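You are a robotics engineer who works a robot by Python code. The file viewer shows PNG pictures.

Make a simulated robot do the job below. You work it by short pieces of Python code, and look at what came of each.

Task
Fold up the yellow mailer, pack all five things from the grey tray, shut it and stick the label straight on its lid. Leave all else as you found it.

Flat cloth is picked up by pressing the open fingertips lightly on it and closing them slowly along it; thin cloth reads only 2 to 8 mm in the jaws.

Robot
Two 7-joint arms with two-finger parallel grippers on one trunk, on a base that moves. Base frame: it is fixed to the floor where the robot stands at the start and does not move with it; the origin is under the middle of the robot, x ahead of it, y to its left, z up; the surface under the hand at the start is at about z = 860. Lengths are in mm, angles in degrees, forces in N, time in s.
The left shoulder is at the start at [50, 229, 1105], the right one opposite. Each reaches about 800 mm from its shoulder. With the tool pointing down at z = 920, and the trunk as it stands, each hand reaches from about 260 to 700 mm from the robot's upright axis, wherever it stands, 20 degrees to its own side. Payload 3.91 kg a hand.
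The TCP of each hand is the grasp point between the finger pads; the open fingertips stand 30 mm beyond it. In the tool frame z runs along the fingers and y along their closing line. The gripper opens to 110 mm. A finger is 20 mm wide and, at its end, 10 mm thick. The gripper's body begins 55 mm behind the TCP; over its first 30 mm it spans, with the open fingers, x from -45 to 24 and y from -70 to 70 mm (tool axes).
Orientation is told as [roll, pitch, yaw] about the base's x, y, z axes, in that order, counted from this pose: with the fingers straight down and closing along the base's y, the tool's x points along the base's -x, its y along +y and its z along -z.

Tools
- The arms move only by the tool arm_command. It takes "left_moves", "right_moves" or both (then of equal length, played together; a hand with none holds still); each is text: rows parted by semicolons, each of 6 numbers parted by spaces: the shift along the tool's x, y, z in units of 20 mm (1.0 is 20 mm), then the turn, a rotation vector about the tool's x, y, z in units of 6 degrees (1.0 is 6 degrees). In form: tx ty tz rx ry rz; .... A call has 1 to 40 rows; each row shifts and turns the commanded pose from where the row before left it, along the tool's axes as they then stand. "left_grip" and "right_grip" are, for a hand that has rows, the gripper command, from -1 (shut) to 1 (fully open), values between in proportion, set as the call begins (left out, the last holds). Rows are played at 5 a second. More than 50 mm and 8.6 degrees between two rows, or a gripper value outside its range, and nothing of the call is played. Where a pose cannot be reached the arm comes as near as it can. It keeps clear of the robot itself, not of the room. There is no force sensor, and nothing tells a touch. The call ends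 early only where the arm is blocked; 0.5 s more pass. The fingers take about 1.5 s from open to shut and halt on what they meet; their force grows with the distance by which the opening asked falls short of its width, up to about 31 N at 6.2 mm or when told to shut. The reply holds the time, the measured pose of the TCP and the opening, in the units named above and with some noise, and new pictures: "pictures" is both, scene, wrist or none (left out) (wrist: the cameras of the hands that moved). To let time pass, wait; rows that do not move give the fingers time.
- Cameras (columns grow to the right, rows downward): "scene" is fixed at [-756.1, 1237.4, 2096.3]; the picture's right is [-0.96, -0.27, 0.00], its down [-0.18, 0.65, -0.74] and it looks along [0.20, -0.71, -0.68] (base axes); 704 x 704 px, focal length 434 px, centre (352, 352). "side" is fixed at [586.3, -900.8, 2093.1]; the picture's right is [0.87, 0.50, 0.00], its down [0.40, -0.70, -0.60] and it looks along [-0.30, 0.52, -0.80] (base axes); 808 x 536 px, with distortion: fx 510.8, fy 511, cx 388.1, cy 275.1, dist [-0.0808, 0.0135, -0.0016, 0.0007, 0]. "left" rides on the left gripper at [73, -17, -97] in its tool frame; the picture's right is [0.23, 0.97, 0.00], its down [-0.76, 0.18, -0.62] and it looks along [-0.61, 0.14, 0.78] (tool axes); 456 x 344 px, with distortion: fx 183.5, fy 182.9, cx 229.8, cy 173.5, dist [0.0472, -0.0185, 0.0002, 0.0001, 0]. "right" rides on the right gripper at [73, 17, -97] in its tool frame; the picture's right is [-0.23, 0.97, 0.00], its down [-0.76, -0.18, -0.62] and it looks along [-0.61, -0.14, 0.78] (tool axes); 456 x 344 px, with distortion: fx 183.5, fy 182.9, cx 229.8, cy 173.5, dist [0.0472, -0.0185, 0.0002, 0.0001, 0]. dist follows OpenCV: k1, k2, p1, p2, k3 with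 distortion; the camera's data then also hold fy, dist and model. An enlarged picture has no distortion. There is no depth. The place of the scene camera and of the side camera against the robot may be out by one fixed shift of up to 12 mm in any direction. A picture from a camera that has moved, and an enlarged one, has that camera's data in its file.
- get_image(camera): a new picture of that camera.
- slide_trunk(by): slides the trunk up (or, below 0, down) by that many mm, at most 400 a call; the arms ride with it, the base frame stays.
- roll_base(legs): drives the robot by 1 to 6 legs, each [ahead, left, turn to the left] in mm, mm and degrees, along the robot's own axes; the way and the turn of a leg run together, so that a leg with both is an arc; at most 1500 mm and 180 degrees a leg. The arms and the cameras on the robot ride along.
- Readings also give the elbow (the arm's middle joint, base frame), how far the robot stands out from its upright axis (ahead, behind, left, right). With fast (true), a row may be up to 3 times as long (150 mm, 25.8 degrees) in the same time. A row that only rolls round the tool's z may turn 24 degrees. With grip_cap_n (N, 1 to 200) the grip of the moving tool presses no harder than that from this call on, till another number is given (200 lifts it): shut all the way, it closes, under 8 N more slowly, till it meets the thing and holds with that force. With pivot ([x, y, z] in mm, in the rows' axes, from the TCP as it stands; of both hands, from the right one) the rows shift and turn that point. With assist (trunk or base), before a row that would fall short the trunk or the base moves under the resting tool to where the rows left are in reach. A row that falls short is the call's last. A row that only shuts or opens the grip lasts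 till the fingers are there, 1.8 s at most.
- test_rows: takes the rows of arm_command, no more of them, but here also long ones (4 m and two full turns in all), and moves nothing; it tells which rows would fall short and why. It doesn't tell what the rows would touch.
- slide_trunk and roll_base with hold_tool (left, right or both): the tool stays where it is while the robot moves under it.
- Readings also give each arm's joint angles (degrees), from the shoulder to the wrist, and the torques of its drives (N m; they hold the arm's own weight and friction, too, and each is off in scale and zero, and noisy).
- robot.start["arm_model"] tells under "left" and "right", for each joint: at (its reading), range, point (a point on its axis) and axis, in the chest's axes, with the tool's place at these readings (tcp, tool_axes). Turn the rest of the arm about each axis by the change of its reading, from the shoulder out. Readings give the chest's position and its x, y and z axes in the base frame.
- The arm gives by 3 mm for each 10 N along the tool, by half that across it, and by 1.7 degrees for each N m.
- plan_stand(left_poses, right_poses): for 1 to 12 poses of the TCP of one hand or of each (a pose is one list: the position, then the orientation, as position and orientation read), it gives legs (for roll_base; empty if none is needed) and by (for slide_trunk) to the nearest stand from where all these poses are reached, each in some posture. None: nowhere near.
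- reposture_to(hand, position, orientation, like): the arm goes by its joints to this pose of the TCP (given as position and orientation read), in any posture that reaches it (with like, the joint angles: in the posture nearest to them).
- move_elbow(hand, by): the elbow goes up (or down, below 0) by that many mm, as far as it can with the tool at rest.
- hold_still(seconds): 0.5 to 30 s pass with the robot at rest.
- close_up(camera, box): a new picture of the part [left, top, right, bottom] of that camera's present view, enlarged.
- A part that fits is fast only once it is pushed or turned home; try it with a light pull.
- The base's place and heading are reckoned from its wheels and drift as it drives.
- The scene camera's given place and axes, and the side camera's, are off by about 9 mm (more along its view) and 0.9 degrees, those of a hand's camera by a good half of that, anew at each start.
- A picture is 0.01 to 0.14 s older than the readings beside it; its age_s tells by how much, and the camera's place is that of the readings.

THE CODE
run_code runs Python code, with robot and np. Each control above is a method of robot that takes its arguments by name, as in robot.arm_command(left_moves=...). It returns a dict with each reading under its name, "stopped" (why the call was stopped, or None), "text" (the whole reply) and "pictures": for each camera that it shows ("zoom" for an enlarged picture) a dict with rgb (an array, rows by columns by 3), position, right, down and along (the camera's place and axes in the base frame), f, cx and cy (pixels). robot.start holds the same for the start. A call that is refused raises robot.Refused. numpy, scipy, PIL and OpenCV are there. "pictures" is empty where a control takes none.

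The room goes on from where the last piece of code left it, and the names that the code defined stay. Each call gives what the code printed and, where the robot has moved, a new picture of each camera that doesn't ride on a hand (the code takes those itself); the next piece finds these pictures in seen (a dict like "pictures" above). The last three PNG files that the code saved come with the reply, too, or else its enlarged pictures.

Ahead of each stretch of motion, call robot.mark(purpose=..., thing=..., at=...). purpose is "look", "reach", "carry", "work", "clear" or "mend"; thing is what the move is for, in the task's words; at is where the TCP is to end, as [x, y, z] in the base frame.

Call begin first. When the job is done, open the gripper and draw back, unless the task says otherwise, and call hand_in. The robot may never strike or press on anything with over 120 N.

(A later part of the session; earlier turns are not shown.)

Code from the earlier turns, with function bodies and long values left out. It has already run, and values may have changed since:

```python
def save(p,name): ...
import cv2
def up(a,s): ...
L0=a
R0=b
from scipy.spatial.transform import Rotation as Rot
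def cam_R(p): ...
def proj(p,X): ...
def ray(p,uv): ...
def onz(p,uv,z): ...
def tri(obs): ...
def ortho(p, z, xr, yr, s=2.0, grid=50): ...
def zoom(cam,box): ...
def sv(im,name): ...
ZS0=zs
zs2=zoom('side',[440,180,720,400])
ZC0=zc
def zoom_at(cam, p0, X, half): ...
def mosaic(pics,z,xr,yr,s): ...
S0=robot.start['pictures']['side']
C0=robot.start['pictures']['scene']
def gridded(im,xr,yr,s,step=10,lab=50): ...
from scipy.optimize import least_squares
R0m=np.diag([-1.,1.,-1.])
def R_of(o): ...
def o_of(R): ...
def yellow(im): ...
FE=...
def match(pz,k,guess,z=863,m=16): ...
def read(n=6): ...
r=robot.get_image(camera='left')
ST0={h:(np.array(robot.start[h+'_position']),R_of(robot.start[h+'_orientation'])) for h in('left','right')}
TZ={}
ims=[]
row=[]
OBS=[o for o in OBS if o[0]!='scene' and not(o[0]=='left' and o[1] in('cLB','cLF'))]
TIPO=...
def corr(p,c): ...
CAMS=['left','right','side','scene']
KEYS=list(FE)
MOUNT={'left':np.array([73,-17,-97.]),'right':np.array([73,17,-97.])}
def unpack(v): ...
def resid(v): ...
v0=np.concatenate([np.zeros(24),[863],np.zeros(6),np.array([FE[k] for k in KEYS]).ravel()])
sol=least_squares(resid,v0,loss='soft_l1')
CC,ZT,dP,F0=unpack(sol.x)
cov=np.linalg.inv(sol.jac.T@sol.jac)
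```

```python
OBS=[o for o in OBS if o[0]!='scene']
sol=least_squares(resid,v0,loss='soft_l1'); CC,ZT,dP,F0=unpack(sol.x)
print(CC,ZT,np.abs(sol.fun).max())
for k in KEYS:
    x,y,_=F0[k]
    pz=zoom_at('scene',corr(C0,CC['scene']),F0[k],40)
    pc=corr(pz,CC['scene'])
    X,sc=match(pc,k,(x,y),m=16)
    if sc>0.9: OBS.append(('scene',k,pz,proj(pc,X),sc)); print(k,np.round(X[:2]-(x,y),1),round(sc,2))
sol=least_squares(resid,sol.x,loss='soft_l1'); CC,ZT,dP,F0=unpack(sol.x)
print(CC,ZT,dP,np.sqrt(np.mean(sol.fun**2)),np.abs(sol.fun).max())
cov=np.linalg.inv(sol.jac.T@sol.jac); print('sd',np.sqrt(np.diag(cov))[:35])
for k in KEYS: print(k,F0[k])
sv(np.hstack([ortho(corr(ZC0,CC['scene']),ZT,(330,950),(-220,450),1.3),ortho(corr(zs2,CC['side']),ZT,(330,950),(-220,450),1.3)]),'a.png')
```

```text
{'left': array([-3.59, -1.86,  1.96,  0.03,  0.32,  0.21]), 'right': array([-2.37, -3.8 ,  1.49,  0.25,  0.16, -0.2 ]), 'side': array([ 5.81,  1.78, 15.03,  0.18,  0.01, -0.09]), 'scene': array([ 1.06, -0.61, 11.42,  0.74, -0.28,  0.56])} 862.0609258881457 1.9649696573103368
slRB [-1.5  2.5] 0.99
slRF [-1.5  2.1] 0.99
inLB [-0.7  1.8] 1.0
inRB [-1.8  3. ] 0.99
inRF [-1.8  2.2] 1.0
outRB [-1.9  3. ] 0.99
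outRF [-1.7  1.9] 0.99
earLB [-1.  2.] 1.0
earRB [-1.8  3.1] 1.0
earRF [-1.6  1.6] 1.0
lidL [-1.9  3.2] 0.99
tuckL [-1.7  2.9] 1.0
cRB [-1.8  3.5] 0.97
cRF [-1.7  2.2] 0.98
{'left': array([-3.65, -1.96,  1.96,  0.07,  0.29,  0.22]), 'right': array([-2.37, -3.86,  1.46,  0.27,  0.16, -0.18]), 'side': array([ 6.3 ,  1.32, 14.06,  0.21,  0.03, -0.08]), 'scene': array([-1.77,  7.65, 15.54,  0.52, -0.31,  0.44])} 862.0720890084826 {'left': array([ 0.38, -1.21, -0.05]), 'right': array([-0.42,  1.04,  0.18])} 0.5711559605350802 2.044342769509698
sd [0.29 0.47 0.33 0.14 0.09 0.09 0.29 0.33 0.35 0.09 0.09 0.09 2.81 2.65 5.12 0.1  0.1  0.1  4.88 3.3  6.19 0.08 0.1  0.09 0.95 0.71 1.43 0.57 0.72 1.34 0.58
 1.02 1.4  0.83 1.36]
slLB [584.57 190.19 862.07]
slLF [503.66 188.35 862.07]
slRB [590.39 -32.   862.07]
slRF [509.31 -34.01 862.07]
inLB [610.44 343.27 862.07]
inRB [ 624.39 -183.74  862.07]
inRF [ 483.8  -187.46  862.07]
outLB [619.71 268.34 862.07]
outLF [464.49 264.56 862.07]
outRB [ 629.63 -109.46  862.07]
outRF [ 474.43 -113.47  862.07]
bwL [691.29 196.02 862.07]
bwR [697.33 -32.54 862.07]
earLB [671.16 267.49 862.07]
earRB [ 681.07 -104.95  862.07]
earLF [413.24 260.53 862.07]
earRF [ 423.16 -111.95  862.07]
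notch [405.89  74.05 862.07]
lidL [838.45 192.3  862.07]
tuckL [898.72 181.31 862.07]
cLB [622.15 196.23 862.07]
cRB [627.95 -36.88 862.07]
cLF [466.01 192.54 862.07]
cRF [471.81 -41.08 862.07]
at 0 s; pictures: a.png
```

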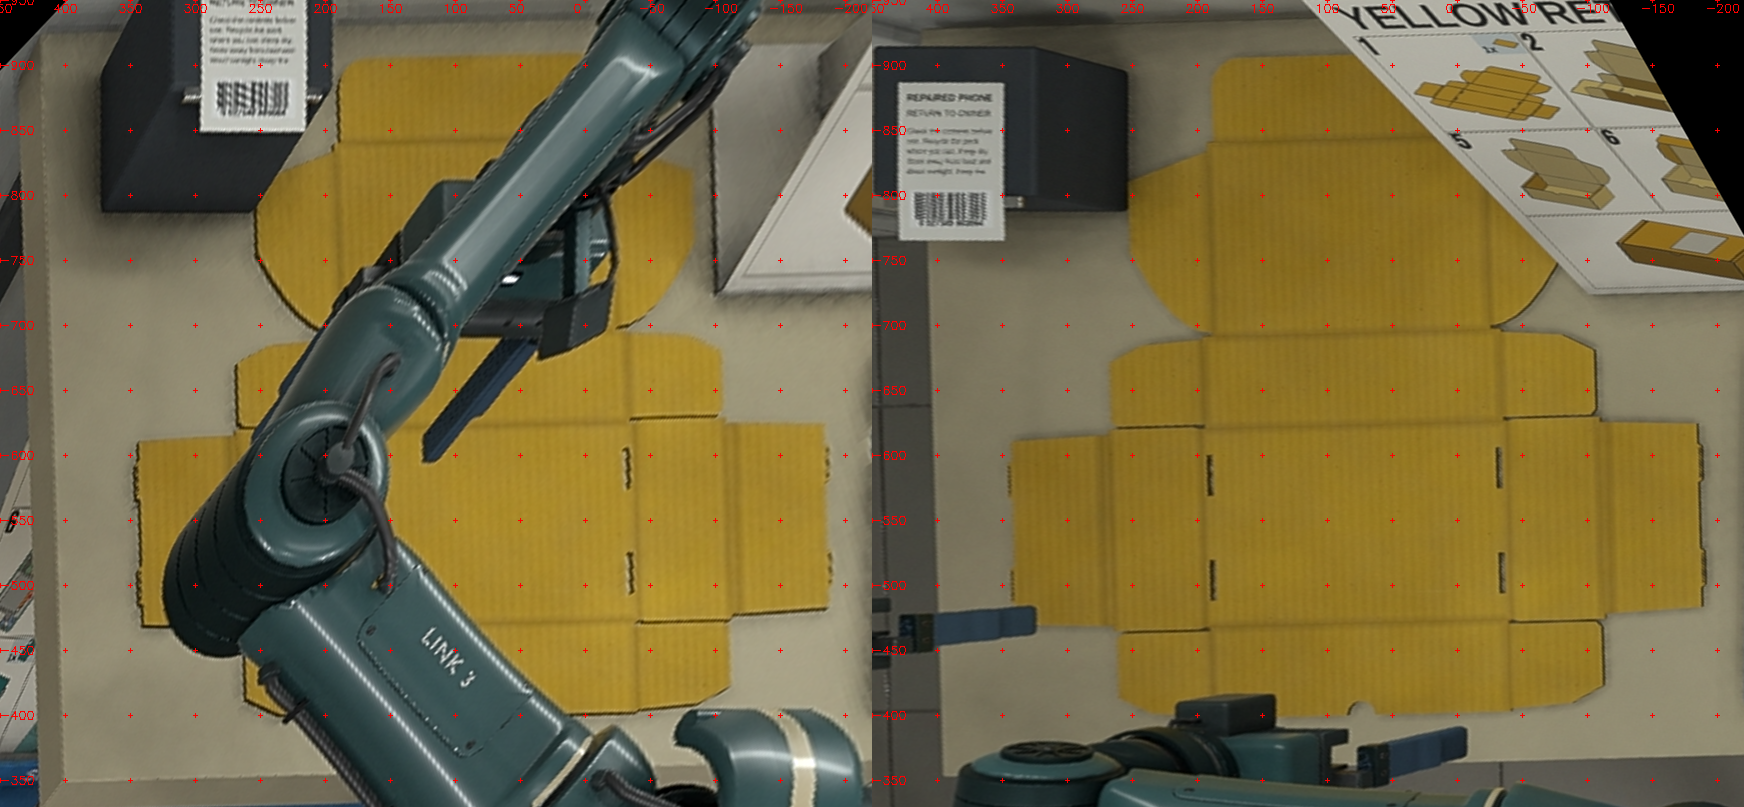

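```python
def cz(cam,box): return corr(zoom(cam,box),CC[cam])
def img(cam): return corr(robot.get_image(camera=cam)['pictures'][cam],CC[cam])
def cz_at(cam,X,half,p0=None):
    if p0 is None: p0={'side':corr(S0,CC['side']),'scene':corr(C0,CC['scene'])}.get(cam) or img(cam)
    return corr(zoom_at(cam,p0,X,half),CC[cam])
def plane_view(p,O,A,B,ar,br,s,step=10):
    # picture of plane O+a*A+b*B ; a to the right, b downward
    a=ar[0]+(np.arange(int((ar[1]-ar[0])*s))+0.5)/s; b=br[0]+(np.arange(int((br[1]-br[0])*s))+0.5)/s
    aa,bb=np.meshgrid(a,b); X=np.asarray(O)+aa[...,None]*np.asarray(A)+bb[...,None]*np.asarray(B)
    uv=proj(p,X).astype(np.float32); im=cv2.remap(np.asarray(p['rgb']),uv[...,0]-0.5,uv[...,1]-0.5,cv2.INTER_CUBIC).copy()
    if step:
        for x in np.arange(np.ceil(ar[0]/step)*step,ar[1],step):
            cv2.putText(im,str(int(x)),(int((x-ar[0])*s)-8,10),0,0.35,(255,0,0),1)
            for y in np.arange(np.ceil(br[0]/step)*step,br[1],step):
                cv2.drawMarker(im,(int((x-ar[0])*s),int((y-br[0])*s)),(255,0,0),cv2.MARKER_CROSS,3,1)
        for y in np.arange(np.ceil(br[0]/step)*step,br[1],step): cv2.putText(im,str(int(y)),(0,int((y-br[0])*s)+4),0,0.35,(255,0,0),1)
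    return im
pl=cz('left',[20,100,200,260]); P,R=ST0['left']
Pc=np.array(L0['position'])-R@MOUNT['left']
im=plane_view(pl,Pc+R@np.array([10,0,0]),R[:,1],R[:,2],(-90,-40),(-70,40),7)
sv(im,'a.png')
tz=cz('side',[380,330,560,510]); TZ0=tz
sv(ortho(tz,880,(350,700),(-620,-190),2.6),'b.png')
sv(cz('scene',[150,170,330,400])['rgb'],'c.png')
```

```text
at 0 s; pictures: a.png, b.png, c.png
```

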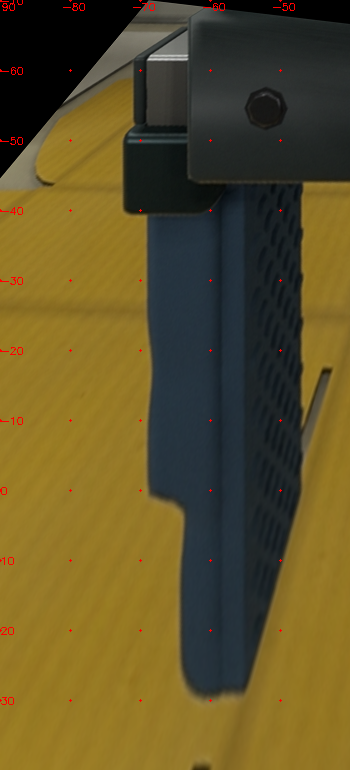

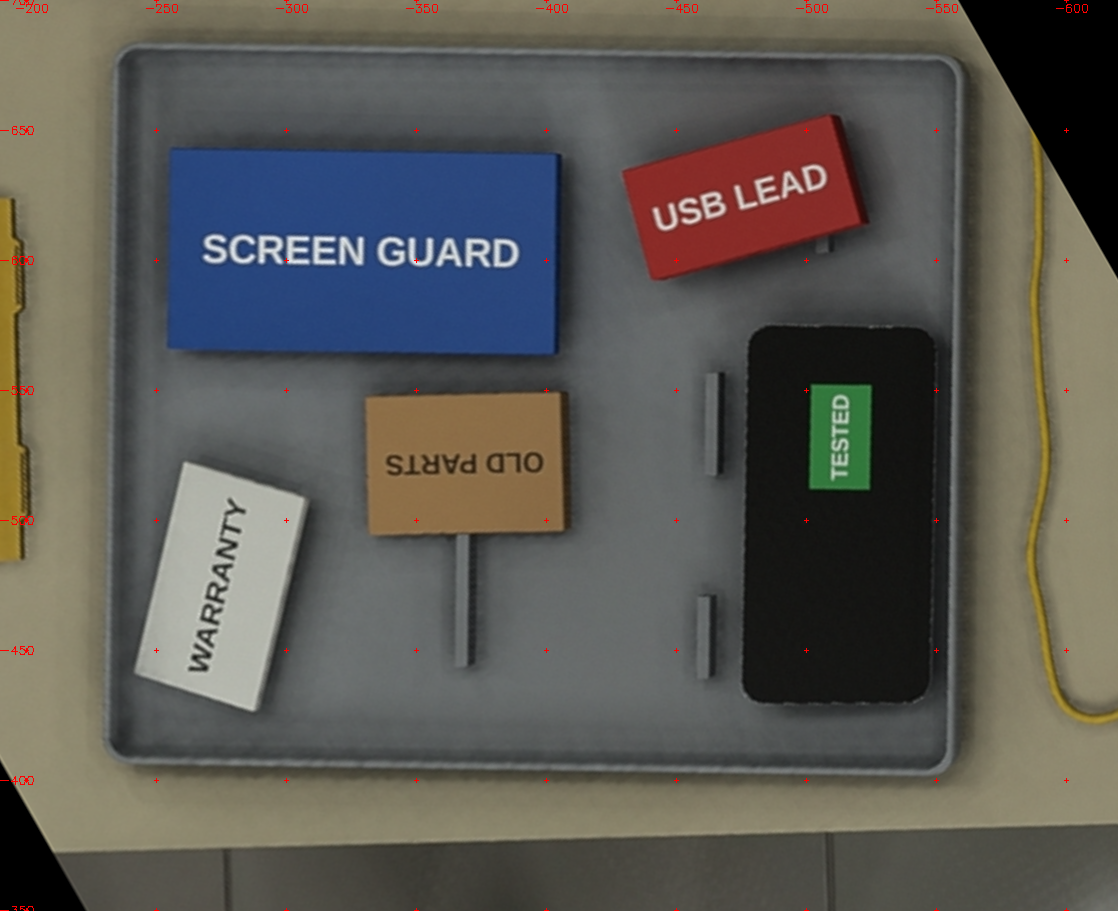

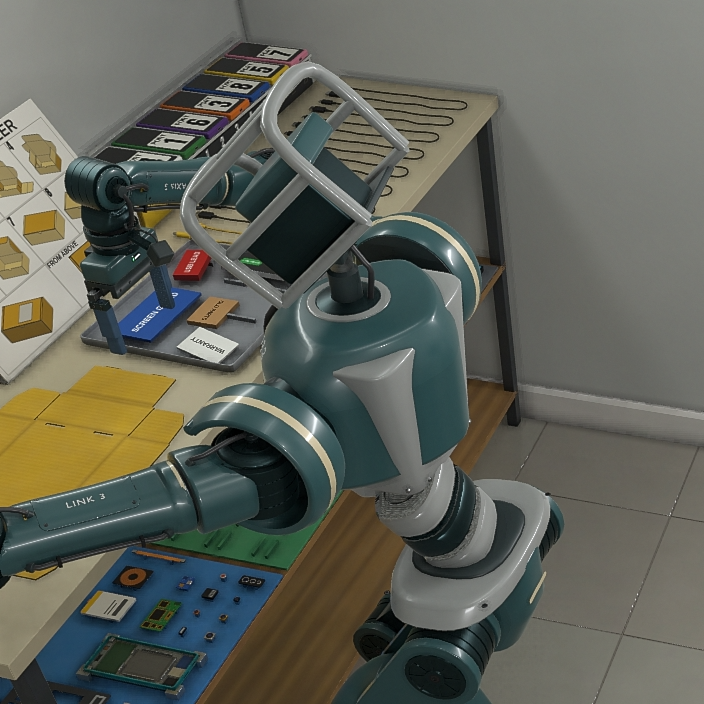

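```python
LIB=r'''
import numpy as np, cv2
from scipy.spatial.transform import Rotation as Rot, Slerp
from scipy.spatial import cKDTree
def rx(a): return Rot.from_euler('x',a,degrees=True).as_matrix()
def ry(a): return Rot.from_euler('y',a,degrees=True).as_matrix()
def rz(a): return Rot.from_euler('z',a,degrees=True).as_matrix()
def A(*a): return np.array(a,float)
# ---------- arm model
def fk(h,q,chest=None,full=False):
    m=robot.start['arm_model'][h]; R=np.eye(3); t=np.zeros(3); pts=[]
    for i in range(7):
        a=np.array(m['axis'][i]); a=a/np.linalg.norm(a); p=np.array(m['point'][i])
        pts.append(R@p+t)
        Ri=Rot.from_rotvec(a*np.radians(q[i]-m['at'][i])).as_matrix()
        t=t+R@(p-Ri@p); R=R@Ri
    c=A(1,0.5,1104.8) if chest is None else np.asarray(chest,float)
    P=R@np.array(m['tcp'])+t+c; Rt=R@np.array(m['tool_axes']).T
    return (P,Rt,np.array(pts)+c) if full else (P,Rt)
def ik(h,P,R,q0,chest=None,w=0.02):
    rg=np.array(robot.start['arm_model'][h]['range']); q0=np.clip(q0,rg[:,0]+1.01,rg[:,1]-1.01)
    def f(q):
        p,r=fk(h,q,chest); return np.concatenate([p-P,Rot.from_matrix(r@R.T).as_rotvec()*200,w*(q-q0)])
    s=least_squares(f,q0,bounds=(rg[:,0]+1,rg[:,1]-1),max_nfev=60); return s.x,np.linalg.norm(s.fun[:6])
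# ---------- hand model
def boxpts(x,y,z,d):
    g=[np.linspace(a,b,max(2,int(np.ceil(abs(b-a)/d))+1)) for a,b in (x,y,z)]
    I=np.stack(np.meshgrid(*[np.arange(len(k)) for k in g],indexing='ij'),-1).reshape(-1,3)
    m=np.zeros(len(I),bool)
    for i in range(3): m|=(I[:,i]==0)|(I[:,i]==len(g[i])-1)
    I=I[m]; return np.stack([g[i][I[:,i]] for i in range(3)],-1)
_HP={}
def handpts(h,w):
    k=(h,round(w))
    if k in _HP: return _HP[k]
    a=w/2; cy=-17 if h=='left' else 17; D={}
    for s,n in ((-1,'f-'),(1,'f+')):
        D[n]=np.vstack([boxpts((-10,10),(s*a,s*(a+10)),(0,30),2.5),boxpts((-10,10),(s*a,s*(a+14)),(-40,0),4),boxpts((-13,13),(s*a,s*(a+18)),(-55,-40),5)])
    D['body']=np.vstack([boxpts((-24,24),(-62,62),(-105,-55),6),boxpts((-45,-24),(-30,30),(-115,-70),6)])
    th=np.linspace(0,2*np.pi,36,endpoint=False)
    D['wrist']=np.array([(48*np.cos(t),48*np.sin(t),z) for t in th for z in np.arange(-240,-104,9)])
    D['cam']=np.vstack([boxpts((62,102),(cy-19,cy+19),(-130,-88),7),boxpts((40,75),(cy-8,cy+8),(-145,-125),7)])
    _HP[k]=D; return D
def handworld(h,P,R,w): return {k:v@R.T+P for k,v in handpts(h,w).items()}
# ---------- the blank: panels as polygons on its top (inner) face, flat coordinates u (to the back), v (to the left)
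TH=2.8
UF=76.0; VS=116.7; VO=189.0; VT=195.0; VI=263.5; VE=114.2; UW=147.0; UL=295.5; UT=360.5; VD=107.0
def mir(p,su=1,sv_=1): return [(su*a,sv_*b) for a,b in p]
_ear=[(78,VE),(78,182),(82,186.2),(127,186.2),(141,162),(144.5,VE)]
_dust=[(149.5,VD),(152,117),(157,127),(167,140),(181,152),(197,162),(212,170),(265,170),(289,VD)]
PAN={'base':(None,None,None,[(-UF,-VS),(-UF,VS),(UF,VS),(UF,-VS)]),
 'F':('base',(-UF,0),(0,1),[(-UF,-VE),(-UF,VE),(-UW,VE),(-UW,-VE)]),
 'B':('base',(UF,0),(0,-1),[(UF,-VE),(UF,VE),(UW,VE),(UW,-VE)]),
 'lid':('B',(UW,0),(0,-1),[(UW,-VD),(UW,VD),(UL,VD+1.5),(UL,-VD-1.5)]),
 'tuck':('lid',(UL,0),(0,-1),[(UL,-104.5),(UL,104.5),(340,104.5),(353,98),(UT,84),(UT,-84),(353,-98),(340,-104.5)])}
for s,n in ((1,'L'),(-1,'R')):
    PAN['o'+n]=('base',(0,s*VS),(s,0),mir([(-77.5,VS),(-77.5,VO),(77.5,VO),(77.5,VS)],1,s))
    PAN['s'+n]=('o'+n,(0,s*VO),(s,0),mir([(-73.3,VO),(-73.3,VT),(73.3,VT),(73.3,VO)],1,s))
    PAN['i'+n]=('s'+n,(0,s*VT),(s,0),mir([(-73.2,VT),(-70.2,VI),(-55,VI),(-53,VI+3),(-28,VI+3),(-26,VI),(26,VI),(28,VI+3),(53,VI+3),(55,VI),(70.2,VI),(73.2,VT)],1,s))
    PAN['eF'+n]=('F',(0,s*VE),(s,0),mir(_ear,-1,s)); PAN['eB'+n]=('B',(0,s*VE),(s,0),mir(_ear,1,s))
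    PAN['d'+n]=('lid',(0,s*VD),(s,0),mir(_dust,1,s))
HZ=[-TH/2]
def frames(S):
    F={}
    for k,(par,p,ax,poly) in PAN.items():
        if par is None: F[k]=(rz(S['yaw'])@ry(S.get('pitch',0))@rx(S.get('roll',0)),A(S['x'],S['y'],S['z'])); continue
        Rp,tp=F[par]; Ri=Rot.from_rotvec(A(ax[0],ax[1],0)*np.radians(S.get(k,0))).as_matrix(); p3=A(p[0],p[1],HZ[0])
        F[k]=(Rp@Ri,tp+Rp@(p3-Ri@p3))
    return F
def bp(S,k,u,v,w=0):
    R,t=frames(S)[k]; return R@A(u,v,w)+t
def polyw(S,F=None,w=0):
    F=F or frames(S); return {k:np.array([F[k][0]@A(a,b,w)+F[k][1] for a,b in PAN[k][3]]) for k in PAN}
def pdist(pts,k,F):
    R,t=F[k]; l=(pts-t)@R; poly=np.array(PAN[k][3],float); q=l[:,:2]
    d=np.full(len(q),1e9); ins=np.zeros(len(q),bool)
    for a,b in zip(poly,np.roll(poly,-1,0)):
        e=b-a; s=np.clip(((q-a)@e)/(e@e),0,1); d=np.minimum(d,np.linalg.norm(q-a-s[:,None]*e,axis=1))
        if e[1]!=0: ins^=((a[1]>q[:,1])!=(b[1]>q[:,1]))&(q[:,0]<a[0]+(q[:,1]-a[1])*e[0]/e[1])
    dz=np.abs(l[:,2]+TH/2)-TH/2
    return np.where(ins,np.maximum(dz,-d),np.hypot(d,np.maximum(dz,0)))
def clear_box(h,P,R,w,S,lim=12,skip=()):
    F=frames(S); H=handworld(h,P,R,w); out=[]
    for n,pts in H.items():
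        for k in PAN:
            if k in skip: continue
            d=pdist(pts,k,F).min()
            if d<lim: out.append((n,k,round(float(d),1)))
    return out
def clear_hands(L,R_):
    a=np.vstack(list(handworld('left',*L).values())); b=np.vstack(list(handworld('right',*R_).values()))
    return float(cKDTree(a).query(b)[0].min())
def overlay(p,S,keys=None,col=(255,0,255),s=1,w=0):
    im=(up(p['rgb'],s) if s!=1 else np.array(p['rgb'])).copy()
    for k,pl in polyw(S,w=w).items():
        if keys and k not in keys: continue
        pts=np.vstack([np.linspace(a,b,8) for a,b in zip(pl,np.roll(pl,-1,0))]); uv=proj(p,pts)*s-0.5
        for a,b in zip(uv[:-1],uv[1:]):
            if np.abs(a).max()<5000 and np.abs(b).max()<5000: cv2.line(im,tuple(int(x*16) for x in a),tuple(int(x*16) for x in b),col,1,cv2.LINE_AA,4)
    return im
# ---------- paths
def rang(Ra,Rb): return np.degrees(Rot.from_matrix(Ra.T@Rb).magnitude())
def lerp(a,b,t):
    return (a[0]+(b[0]-a[0])*t, a[1]@Rot.from_rotvec(Rot.from_matrix(a[1].T@b[1]).as_rotvec()*t).as_matrix())
def seg(a,b,mm=30,deg=7,n=None):
    n=n or max(1,int(np.ceil(max(np.linalg.norm(b[0]-a[0])/mm,rang(a[1],b[1])/deg))))
    return [lerp(a,b,(i+1)/n) for i in range(n)]
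def flow(pts,mm=35,deg=7,rad=35,n=None):
    # through the poses, corners rounded by up to rad mm
    dense=[pts[0]]
    for i in range(1,len(pts)):
        if i<len(pts)-1:
            la=np.linalg.norm(pts[i][0]-pts[i-1][0])+1e-6; lb=np.linalg.norm(pts[i+1][0]-pts[i][0])+1e-6
            a=lerp(pts[i],pts[i-1],min(0.5,rad/la)); b=lerp(pts[i],pts[i+1],min(0.5,rad/lb))
            dense+=seg(dense[-1],a,n=12)
            for t in np.linspace(0,1,9)[1:]: dense.append(lerp(lerp(a,pts[i],t),lerp(pts[i],b,t),t))
        else: dense+=seg(dense[-1],pts[i],n=12)
    return resample(dense,mm,deg,n)
def resample(dense,mm=35,deg=7,n=None):
    c=np.cumsum([0]+[max(np.linalg.norm(b[0]-a[0])/mm,rang(a[1],b[1])/deg,1e-6) for a,b in zip(dense[:-1],dense[1:])])
    n=max(n or 1,int(np.ceil(c[-1]))); out=[]
    for s in np.linspace(0,c[-1],n+1)[1:]:
        i=min(max(np.searchsorted(c,s)-1,0),len(dense)-2); out.append(lerp(dense[i],dense[i+1],(s-c[i])/(c[i+1]-c[i])))
    return out
def torows(cur,poses):
    rows=[]; P,R=cur
    for p,r in poses:
        t=np.round(R.T@(p-P)/20,4); v=np.round(np.degrees(Rot.from_matrix(R.T@r).as_rotvec())/6,4)
        P=P+R@t*20; R=R@Rot.from_rotvec(np.radians(v*6)).as_matrix(); rows.append(' '.join('%.4f'%x for x in (*t,*v)))
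    return '; '.join(rows),(P,R)
def pad(L,R_):
    if L and R_:
        n=max(len(L),len(R_)); L=list(L)+[L[-1]]*(n-len(L)); R_=list(R_)+[R_[-1]]*(n-len(R_))
    return L,R_
def test(L=None,R=None):
    L,R=pad(L,R); kw={}
    if L: kw['left_moves']=torows(CUR['left'],L)[0]
    if R: kw['right_moves']=torows(CUR['right'],R)[0]
    r=robot.test_rows(**kw); print(r['text']); return r
def g_of(w): return float(np.clip(w/55-1,-1,1))
LOG=[]
def go(L=None,R=None,lw=None,rw=None,cap=None,quiet=False,**more):
    global LAST
    L,R=pad(L,R); N=len(L or R)
    for i in range(0,N,40):
        kw=dict(more); end={}
        if L: kw['left_moves'],end['left']=torows(CUR['left'],L[i:i+40])
        if R: kw['right_moves'],end['right']=torows(CUR['right'],R[i:i+40])
        if lw is not None and i==0: kw['left_grip']=g_of(lw)
        if rw is not None and i==0: kw['right_grip']=g_of(rw)
        if cap is not None and i==0: kw['grip_cap_n']=cap
        r=robot.arm_command(**kw); LAST=r; CUR.update(end); LOG.append((dict(CUR),{k:v for k,v in r.items() if k!='pictures'}))
        if r['stopped']: print('STOPPED',r['stopped']); print(r['text']); raise RuntimeError('stopped')
    if not quiet: status()
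    return r
def meas(h): return (np.array(LAST[h+'_position'],float),R_of(LAST[h+'_orientation']))
def status():
    for h in ('left','right'):
        P,R=meas(h); print(h,'at',P.round(1),np.round(LAST[h+'_orientation'],1),'off',(P-CUR[h][0]).round(1),np.degrees(Rot.from_matrix(R@CUR[h][1].T).as_rotvec()).round(1),'w',LAST[h+'_width'],'q',np.round(LAST[h+'_joint angles']).astype(int),'tq',LAST[h+'_joint torques'])
    print('t',LAST['clock'],'chest',LAST['chest position'])
def at_pt(X,R,t): return (np.asarray(X,float)-R@np.asarray(t,float),R)
'''
open('lib.py','w').write(LIB); exec(LIB)
CUR={h:(ST0[h][0]+dP[h],R0m.copy()) for h in('left','right')}; LAST=robot.start
c=np.mean([F0[k] for k in('slLB','slLF','slRB','slRF')],0)
d=(F0['inRB']-F0['inLB'])+(F0['outRB']-F0['outLB'])+(F0['outRF']-F0['outLF']); 
S={'x':c[0],'y':c[1],'z':ZT,'yaw':np.degrees(np.arctan2(d[0],-d[1]))}; print(S)
for k in KEYS: print(k,(rz(-S['yaw'])@(F0[k]-c))[:2].round(1),end='; ')
sv(overlay(corr(ZS0,CC['side']),S,s=2),'a.png')
print(fk('left',robot.start['left_joint angles']))
```

```text
{'x': np.float64(546.9820498011293), 'y': np.float64(78.13150252390525), 'z': np.float64(862.0720890084826), 'yaw': np.float64(1.5096647659046827)}
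slLB [ 40.5 111. ]; slLF [-40.4 111.3]; slRB [  40.5 -111.2]; slRF [ -40.6 -111.1]; inLB [ 70.4 263.4]; inRB [  70.5 -263.8]; inRF [ -70.2 -263.8]; outLB [ 77.7 188.2]; outLF [-77.6 188.5]; outRB [  77.7 -189.7]; outRF [ -77.6 -189.6]; bwL [147.4 114. ]; bwR [ 147.4 -114.6]; earLB [129.1 186. ]; earRB [ 129.2 -186.5]; earLF [-128.9  185.9]; earRF [-128.8 -186.8]; notch [-141.2   -0.4]; lidL [294.4 106.5]; tuckL [354.3  93.9]; cLB [ 78.3 116.1]; cRB [  77.9 -117.1]; cLF [-77.9 116.5]; cRF [ -78.3 -117.2]; (array([ 484.34,  280.84, 1001.08]), array([[-1., -0.,  0.],
       [-0.,  1., -0.],
       [-0., -0., -1.]]))
at 0 s; pictures: a.png
```

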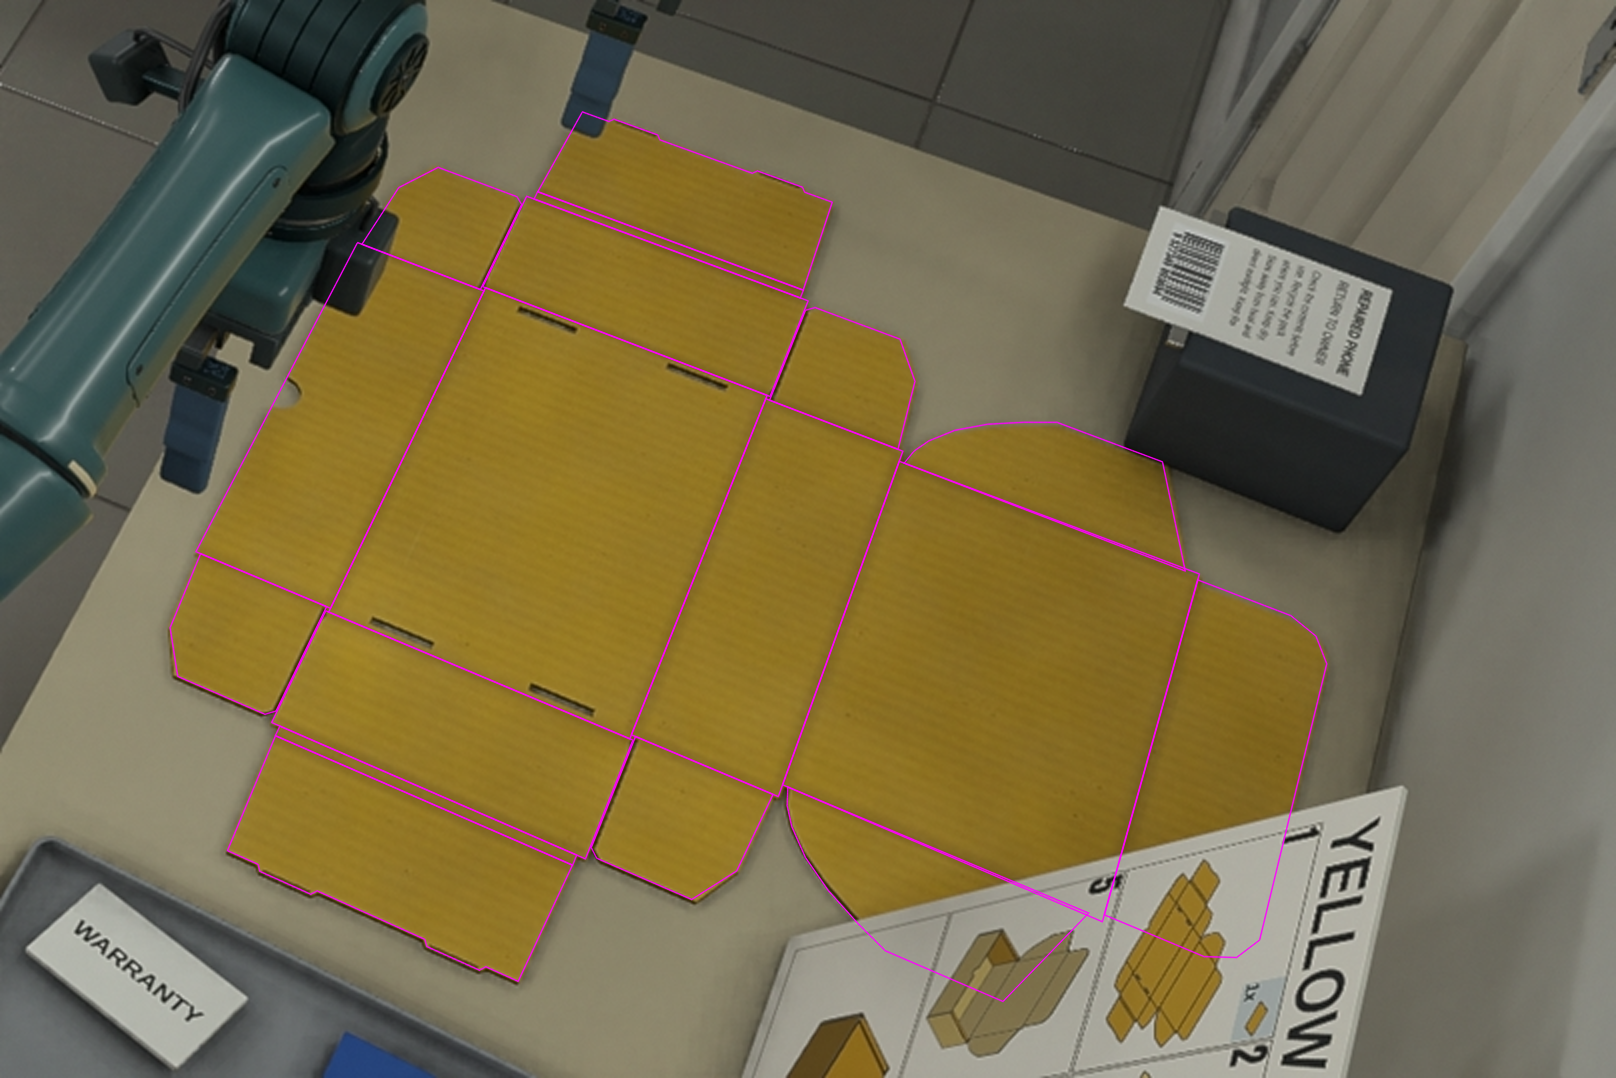

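```python
def Rb(S): return rz(S['yaw'])
def W(S,u,v,w=0): return A(S['x'],S['y'],S['z'])+Rb(S)@A(u,v,w)
def ori(S,fwd=0,left=0,yaw=0):
    # fingers down, then turned by yaw, tips swung forward by fwd and to the left by left (blank axes)
    return Rb(S)@rx(left)@ry(-fwd)@rz(yaw)@R0m
S1=dict(S); S1['x'],S1['y']=W(S,-70,-6)[:2]
Rh=ori(S,0,0,0)
hold0=at_pt(W(S,-5,-50,-2.5),Rh,(0,0,30)); hov=(hold0[0]+A(0,0,12),Rh); hold1=at_pt(W(S1,-5,-50,-2.5),Rh,(0,0,30))
def front_pose(S,al,tilt=35,d=14,v=78):
    a=np.radians(al); R=ori(S,tilt); e=A(-np.cos(a),0,np.sin(a)); n=A(-np.sin(a),0,-np.cos(a)); H=A(-UF,v,-1.4)
    zt=A(np.sin(np.radians(tilt)),0,-np.cos(np.radians(tilt)))
    K=H+71*e+1.4*n+d*zt if al<=90-tilt else H+(71-d)*e+1.4*n
    return at_pt(W(S,*K),R,(-10,0,30))
f0=front_pose(S1,0,d=17); pre=(f0[0]+A(-14,0,-2),f0[1])
Lp=flow([CUR['left'],(pre[0]+A(10,15,75),pre[1]),pre],mm=28)
Rp=flow([CUR['right'],(hov[0]+A(-10,-8,50),Rh),hov],mm=28,n=len(Lp))
arc=[front_pose(S1,a) for a in range(0,101,8)]
test(Lp+[pre]*6+arc,Rp+[hold0]+seg(hold0,hold1,n=5)+[hold1]*len(arc))
print(len(Lp),pre[0],[round(clear_hands((*a,0),(*hold1,50))) for a in arc],[round(clear_hands((*a,50),(*b,80))) for a,b in zip(Lp,Rp)])
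q,e=ik('left',*pre,np.array(LAST['left_joint angles'])); print(q,e,fk('left',q,full=True)[2])
```

```text
left hand would fall short: row 7, 8, 9, 10, 11 (row 7: joint 4 at its end (1 is at the shoulder); short by 23.0 mm and 4.0 degrees; another posture of the arm reaches the last pose; with assist the robot looks for a place from which the rows are in reach)
11 [298.52 143.98 862.19] [91, 86, 80, 74, 68, 62, 56, 49, 44, 39, 35, 32, 30] [204, 178, 153, 136, 131, 120, 123, 135, 149, 155, 160]
[  82.7    34.37 -109.21  143.   -139.09   98.82  -65.43] 38.629607618117326 [[  51.    165.1  1104.8 ]
 [  51.    229.5  1104.8 ]
 [ 127.19  282.   1095.07]
 [ 314.58  388.95 1064.42]
 [ 297.53  294.94 1042.15]
 [ 223.95  107.28 1010.8 ]
 [ 252.39  113.1   964.08]]
at 0 s; pictures: scene, side
```

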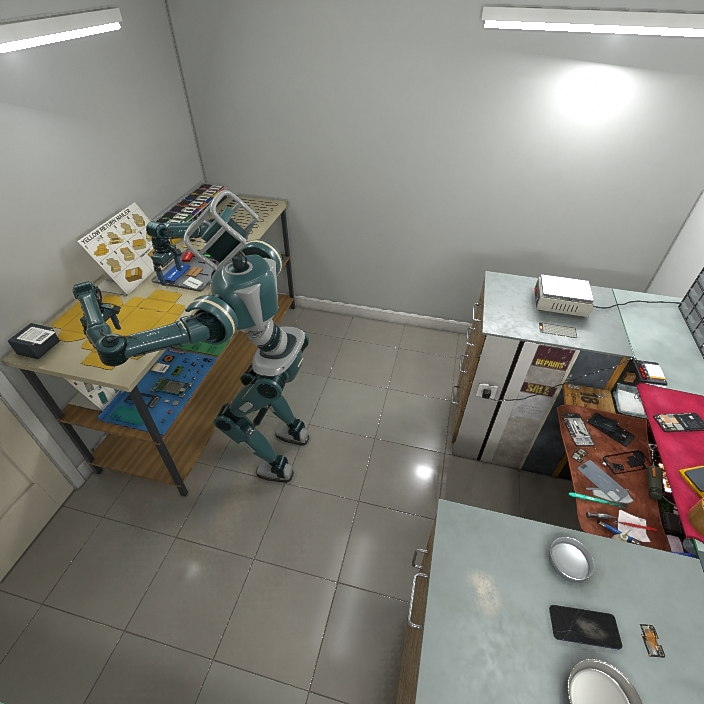

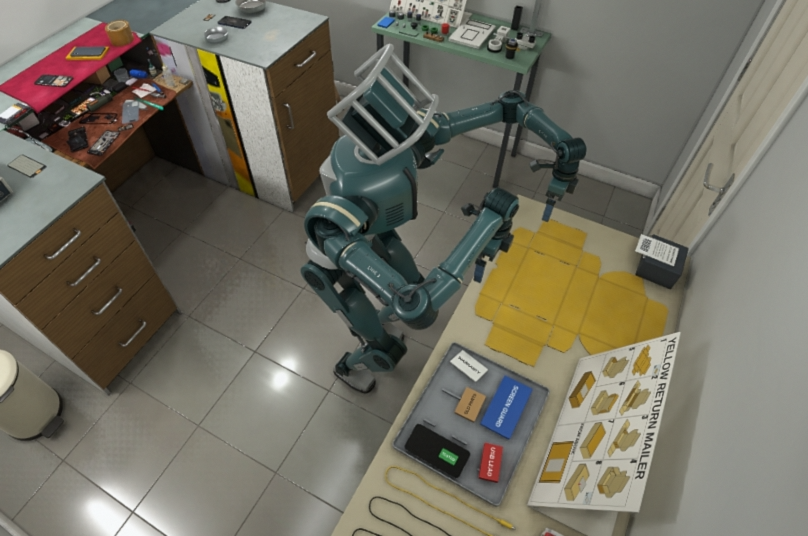

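```python
Lh=ori(S,0,0,0)
hold0=at_pt(W(S,-5,55,-2.5),Lh,(0,0,30)); hov=(hold0[0]+A(0,0,12),Lh); hold1=at_pt(W(S1,-5,55,-2.5),Lh,(0,0,30))
for tilt in (35,28,20):
    f0=front_pose(S1,0,tilt=tilt,d=17,v=-78); pre=(f0[0]+A(-14,0,-2),f0[1])
    Rp=flow([CUR['right'],(pre[0]+A(10,-15,85),pre[1]),pre],mm=28)
    Lp=flow([CUR['left'],(hov[0]+A(-10,20,40),Lh),hov],mm=28,n=len(Rp))
    arc=[front_pose(S1,a,tilt=tilt,v=-78) for a in range(0,101,8)]
    test(Lp+[hold0]+seg(hold0,hold1,n=5)+[hold1]*len(arc),Rp+[pre]*6+arc)
    print(len(Lp),pre[0],[round(clear_hands((*hold1,50),(*a,0))) for a in arc])
    q,e=ik('right',*pre,np.array(LAST['right_joint angles'])); print(q,e,fk('right',q,full=True)[2][[3,5]])
```

```text
every row is in reach
9 [302.63 -11.97 862.19] [93, 88, 82, 76, 70, 64, 58, 53, 48, 43, 39, 36, 35]
[  75.12   11.94 -101.08  134.85 -140.8   108.5   -62.48] 0.017211892903986892 [[ 347.12 -273.37 1022.19]
 [ 193.68  -14.82 1017.83]]
every row is in reach
9 [303.34 -11.95 864.06] [84, 80, 74, 69, 63, 57, 52, 47, 42, 38, 36, 35, 35]
[  74.7    14.11  -96.22  133.23 -133.07  105.43  -66.22] 0.015087245864002266 [[ 345.15 -284.77 1022.13]
 [ 214.17  -14.28 1031.82]]
every row is in reach
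9 [304.43 -11.92 866.07] [73, 70, 65, 60, 55, 50, 45, 41, 37, 35, 35, 35, 35]
[  74.5    16.05  -91.68  130.45 -124.1   102.33  -70.47] 0.012697386847987975 [[ 343.3  -294.98 1023.17]
 [ 239.46  -13.61 1044.61]]
at 0 s; pictures: scene, side
```

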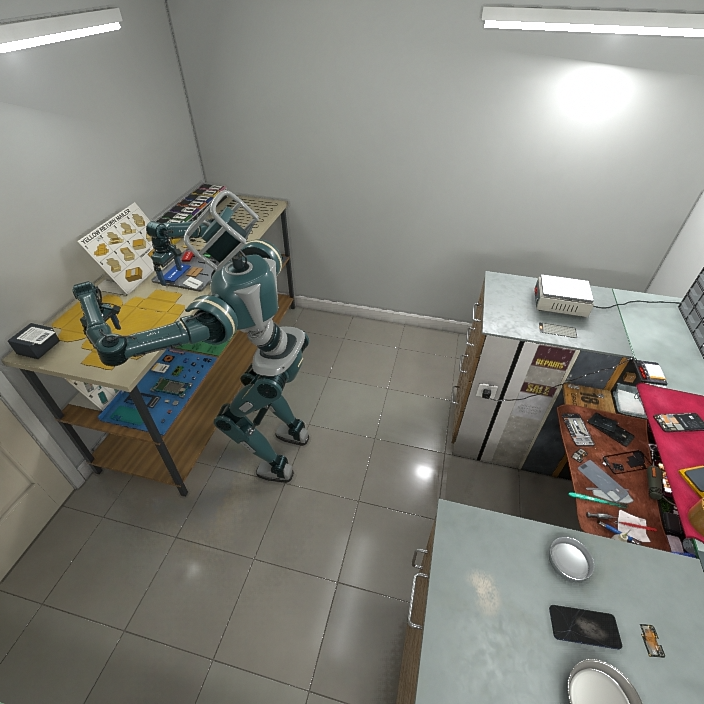

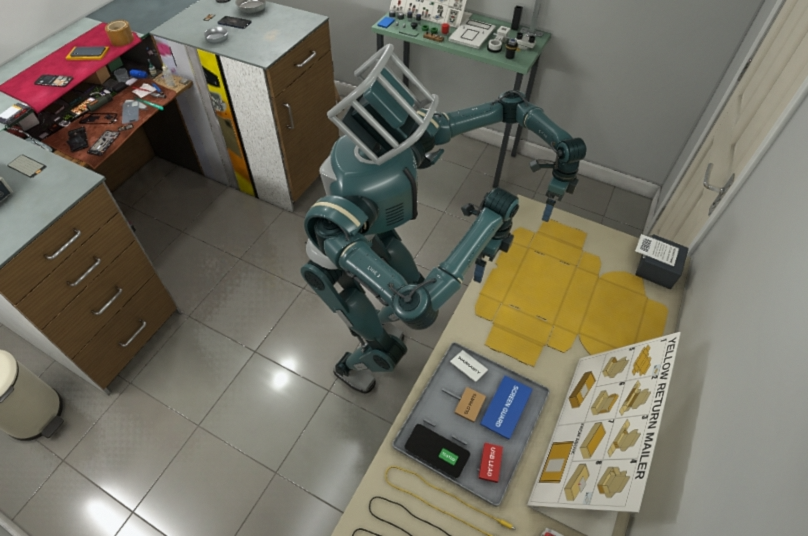

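```python
TILT=28
f0=front_pose(S1,0,tilt=TILT,d=17,v=-78); pre=(f0[0]+A(-14,0,-2),f0[1])
Rp=flow([CUR['right'],(pre[0]+A(10,-15,85),pre[1]),pre],mm=26)
Lp=flow([CUR['left'],(hov[0]+A(-10,20,40),Lh),hov],mm=26,n=len(Rp))
robot.mark(purpose='reach',thing='yellow mailer',at=hov[0].tolist())
go(Lp,Rp,lw=50,rw=0)
print(LAST['text'])
pl=img('left'); pr=img('right')
sv(np.hstack([overlay(pl,S,s=2),overlay(pr,S,s=2)]),'a.png')
```

```text
left at [541.7 133.2 901.1] [ 0.3 -0.2  1.6] off [ 1.2  0.2 -0.5] [ 0.3 -0.2  0.1] w 50.0 q [  88   27  -89   77  -92   90 -128] tq [17.84, 0.57, 4.79, 1.87, -0.1, -0.02, 0.1]
right at [301.9 -11.9 862.5] [ -0.1 -27.8   1.5] off [-1.4  0.1 -1.6] [-0.1  0.2 -0.1] w 0.2 q [  86   12 -104  133 -127   96  -58] tq [9.55, -0.05, 5.14, 0.94, -0.37, 0.15, 0.03]
t 2.5 chest [0.5, 0.7, 1104.0]
clock: 2.5
left_position: [541.7, 133.2, 901.1]
left_orientation: [0.3, -0.2, 1.6]
left_width: 50.0
left_joint angles: [88.1, 26.8, -89.2, 77.4, -92.0, 89.7, -127.8]
left_joint torques: [17.84, 0.57, 4.79, 1.87, -0.1, -0.02, 0.1]
left_elbow: [335.8, 349.8, 1094.1]
right_position: [301.9, -11.9, 862.5]
right_orientation: [-0.1, -27.8, 1.5]
right_width: 0.2
right_joint angles: [86.1, 11.9, -104.5, 133.0, -127.0, 96.4, -58.5]
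right_joint torques: [9.55, -0.05, 5.14, 0.94, -0.37, 0.15, 0.03]
right_elbow: [357.3, -275.8, 1079.4]
left joints allow a turn about the tool's z of: [40.0, -300.0]
right joints allow a turn about the tool's z of: [250.0, -140.0]
trunk travel left (down, up): [-325.0, 178.0]
robot x, y, heading: [4.4, 2.1, 0.1]
stands out: [589.0, 295.0, 414.0, 343.0]
chest position: [0.5, 0.7, 1104.0]
chest axes: [[1.0, 0.0, 0.0001], [0.0, 1.0, 0.0], [-0.0001, 0.0, 1.0]]
at 2 s; pictures: scene, side, a.png
```

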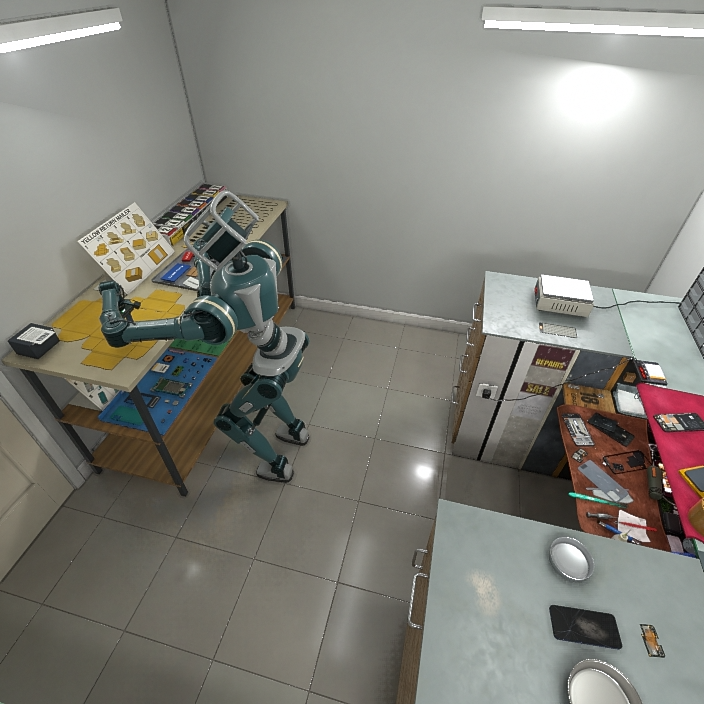

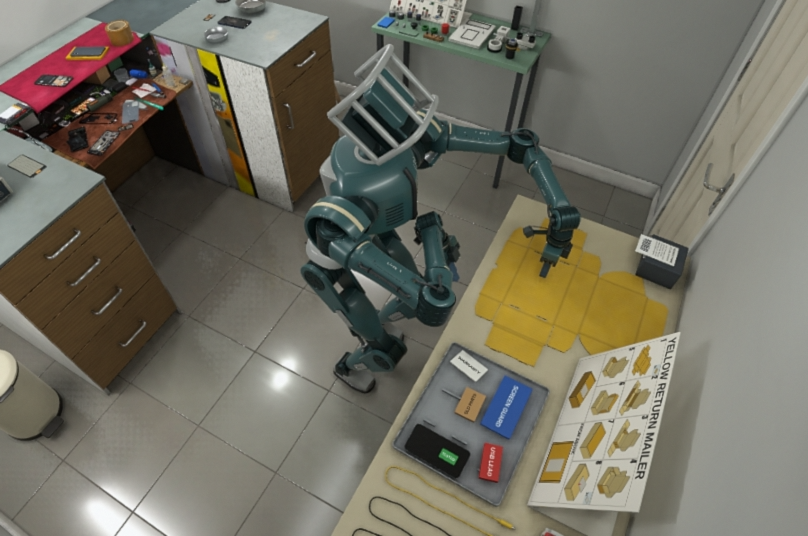

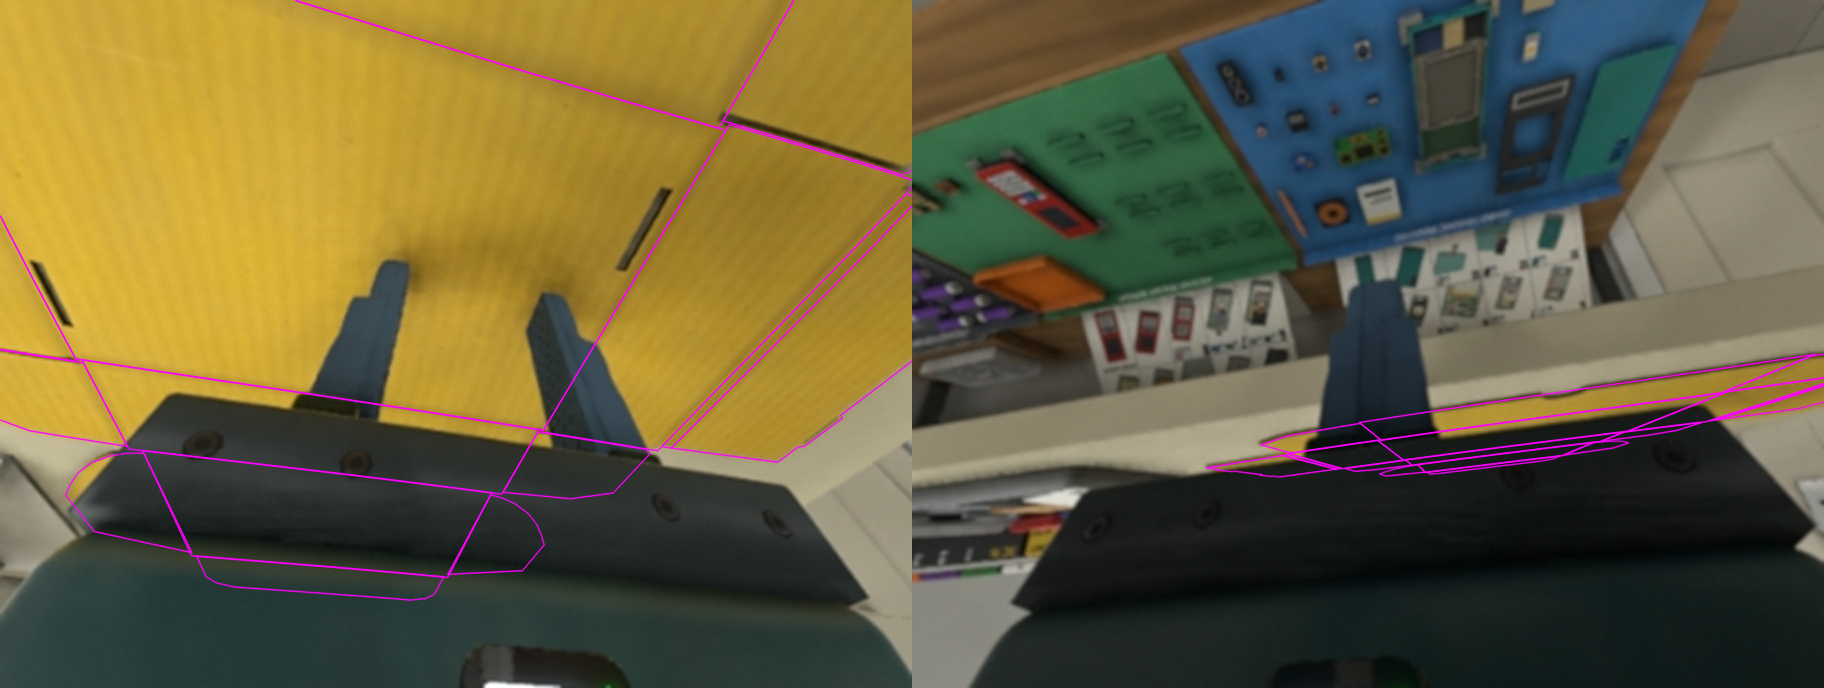

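```python
FB={k:(rz(-S['yaw'])@(F0[k]-c))[:2] for k in KEYS}
def feats(cam,S,keys,m=8,thr=0.95,half=None):
    p0=img(cam); out=[]
    for k in keys:
        X=W(S,*FB[k]); u,v=proj(p0,X); H,Wd=p0['rgb'].shape[:2]
        if not(10<u<Wd-10 and 10<v<H-10): continue
        hf=half or float(np.clip(p0['f']*42/np.linalg.norm(X-p0['position'])*Wd/H,38 if cam in MOUNT else 40,110))
        pz=cz_at(cam,X,hf,p0)
        with np.errstate(all='ignore'): Xm,sc=match(pz,k,X[:2],z=S['z'],m=m)
        if sc>thr and np.abs(Xm-X).max()<m-0.5: out.append((k,pz,proj(pz,Xm),sc,Xm-X))
    return out
def fit_flat(obs,S,free=('x','y','yaw'),show=True):
    def f(v):
        T=dict(S); T.update(zip(free,v)); return np.concatenate([(proj(p,bp(T,'base',*FB[k]))-uv)/p['f']*np.linalg.norm(W(T,*FB[k])-p['position']) for k,p,uv,_,_ in obs])
    s=least_squares(f,[S.get(k,0) for k in free],loss='soft_l1',f_scale=0.5); T=dict(S); T.update(zip(free,map(float,s.x)))
    if show: print({k:round(T[k],2) for k in free},'rms',np.sqrt(np.mean(s.fun**2)).round(2),[o[0] for o in obs])
    return T
ob=feats('left',S,KEYS)
for o in ob: print(o[0],o[3],o[4])
fit_flat(ob,S,('x','y','z','yaw')); fit_flat(ob,S,('x','y','z','yaw','pitch','roll'))
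p=robot.get_image(camera='left')['pictures']['left']; print('tcp from cam',p['position']-CUR['left'][1]@MOUNT['left'],CUR['left'][0])
print(fk('left',LAST['left_joint angles'],LAST['chest position'])[0],fk('right',LAST['right_joint angles'],LAST['chest position'])[0],CUR['right'][0])
sv(np.hstack([o[1]['rgb'][:300,:400] for o in ob[:3]]),'a.png')
```

```text
slLF 0.9833058714866638 [-0.72 -1.94  0.  ]
inLB 0.9950914978981018 [-1.11 -1.71  0.  ]
cRB 0.9562638401985168 [-0.7  -0.21  0.  ]
{'x': 546.83, 'y': 76.96, 'z': 861.46, 'yaw': 1.65} rms 0.2 ['slLF', 'inLB', 'cRB']
{'x': 546.82, 'y': 77.1, 'z': 860.91, 'yaw': 1.61, 'pitch': -0.45, 'roll': 0.03} rms 0.0 ['slLF', 'inLB', 'cRB']
tcp from cam [540.83 130.32 901.5 ] [540.54 132.98 901.57]
[542.59 133.54 901.95] [302.62 -11.62 861.43] [303.34 -11.95 864.06]
at 2 s; pictures: a.png
```

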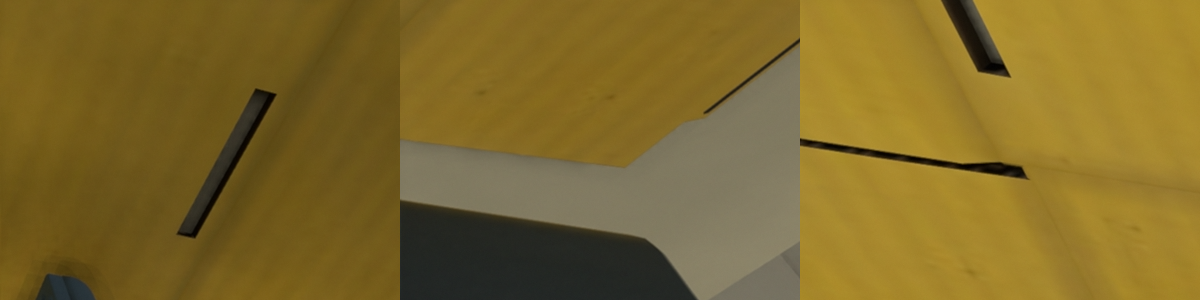

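```python
hold0=at_pt(W(S,-5,55,-3.2),Lh,(0,0,30)); hold1=at_pt(W(S1,-5,55,-3.2),Lh,(0,0,30))
robot.mark(purpose='work',thing='yellow mailer',at=hold1[0].tolist())
go(L=seg(CUR['left'],hold0,n=3)+seg(hold0,hold1,n=7))
ob=feats('side',S1,KEYS,m=14)
S=fit_flat(ob,S1)
sv(overlay(cz('side',[440,190,680,370]),S,s=1.5),'a.png')
```

```text
left at [473.  124.3 892.8] [ 0.  -0.3  1.6] off [ 2.3 -0.8  3.9] [ 0.  -0.3  0.1] w 50.0 q [  87   34  -89   97  -93   89 -115] tq [11.71, -0.25, 2.81, 2.93, 0.92, 0.29, 0.16]
right at [302.  -12.3 862.9] [  0.  -27.8   1.5] off [-1.3 -0.3 -1.2] [-0.   0.2 -0. ] w 0.2 q [  86   12 -104  133 -127   96  -58] tq [9.87, -0.78, 4.95, 0.6, -0.4, 0.27, 0.03]
t 5.0 chest [0.4, 0.6, 1103.9]
Traceback (most recent call last):
  File "code18", line 6, in <module>
    S=fit_flat(ob,S1)
  File "code17", line 16, in fit_flat
    s=least_squares(f,[S.get(k,0) for k in free],loss='soft_l1',f_scale=0.5); T=dict(S); T.update(zip(free,map(float,s.x)))
  File "code17", line 15, in f
    T=dict(S); T.update(zip(free,v)); return np.concatenate([(proj(p,bp(T,'base',*FB[k]))-uv)/p['f']*np.linalg.norm(W(T,*FB[k])-p['position']) for k,p,uv,_,_ in obs])
                                             ~~~~~~~~~~~~~~^^^^^^^^^^^^^^^^^^^^^^^^^^^^^^^^^^^^^^^^^^^^^^^^^^^^^^^^^^^^^^^^^^^^^^^^^^^^^^^^^^^^^^^^^^^^^^^^^^^^^^^^^^^
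ValueError: need at least one array to concatenate
at 5 s; pictures: scene, side, 249_zoom.png, 250_zoom.png, 251_zoom.png
```

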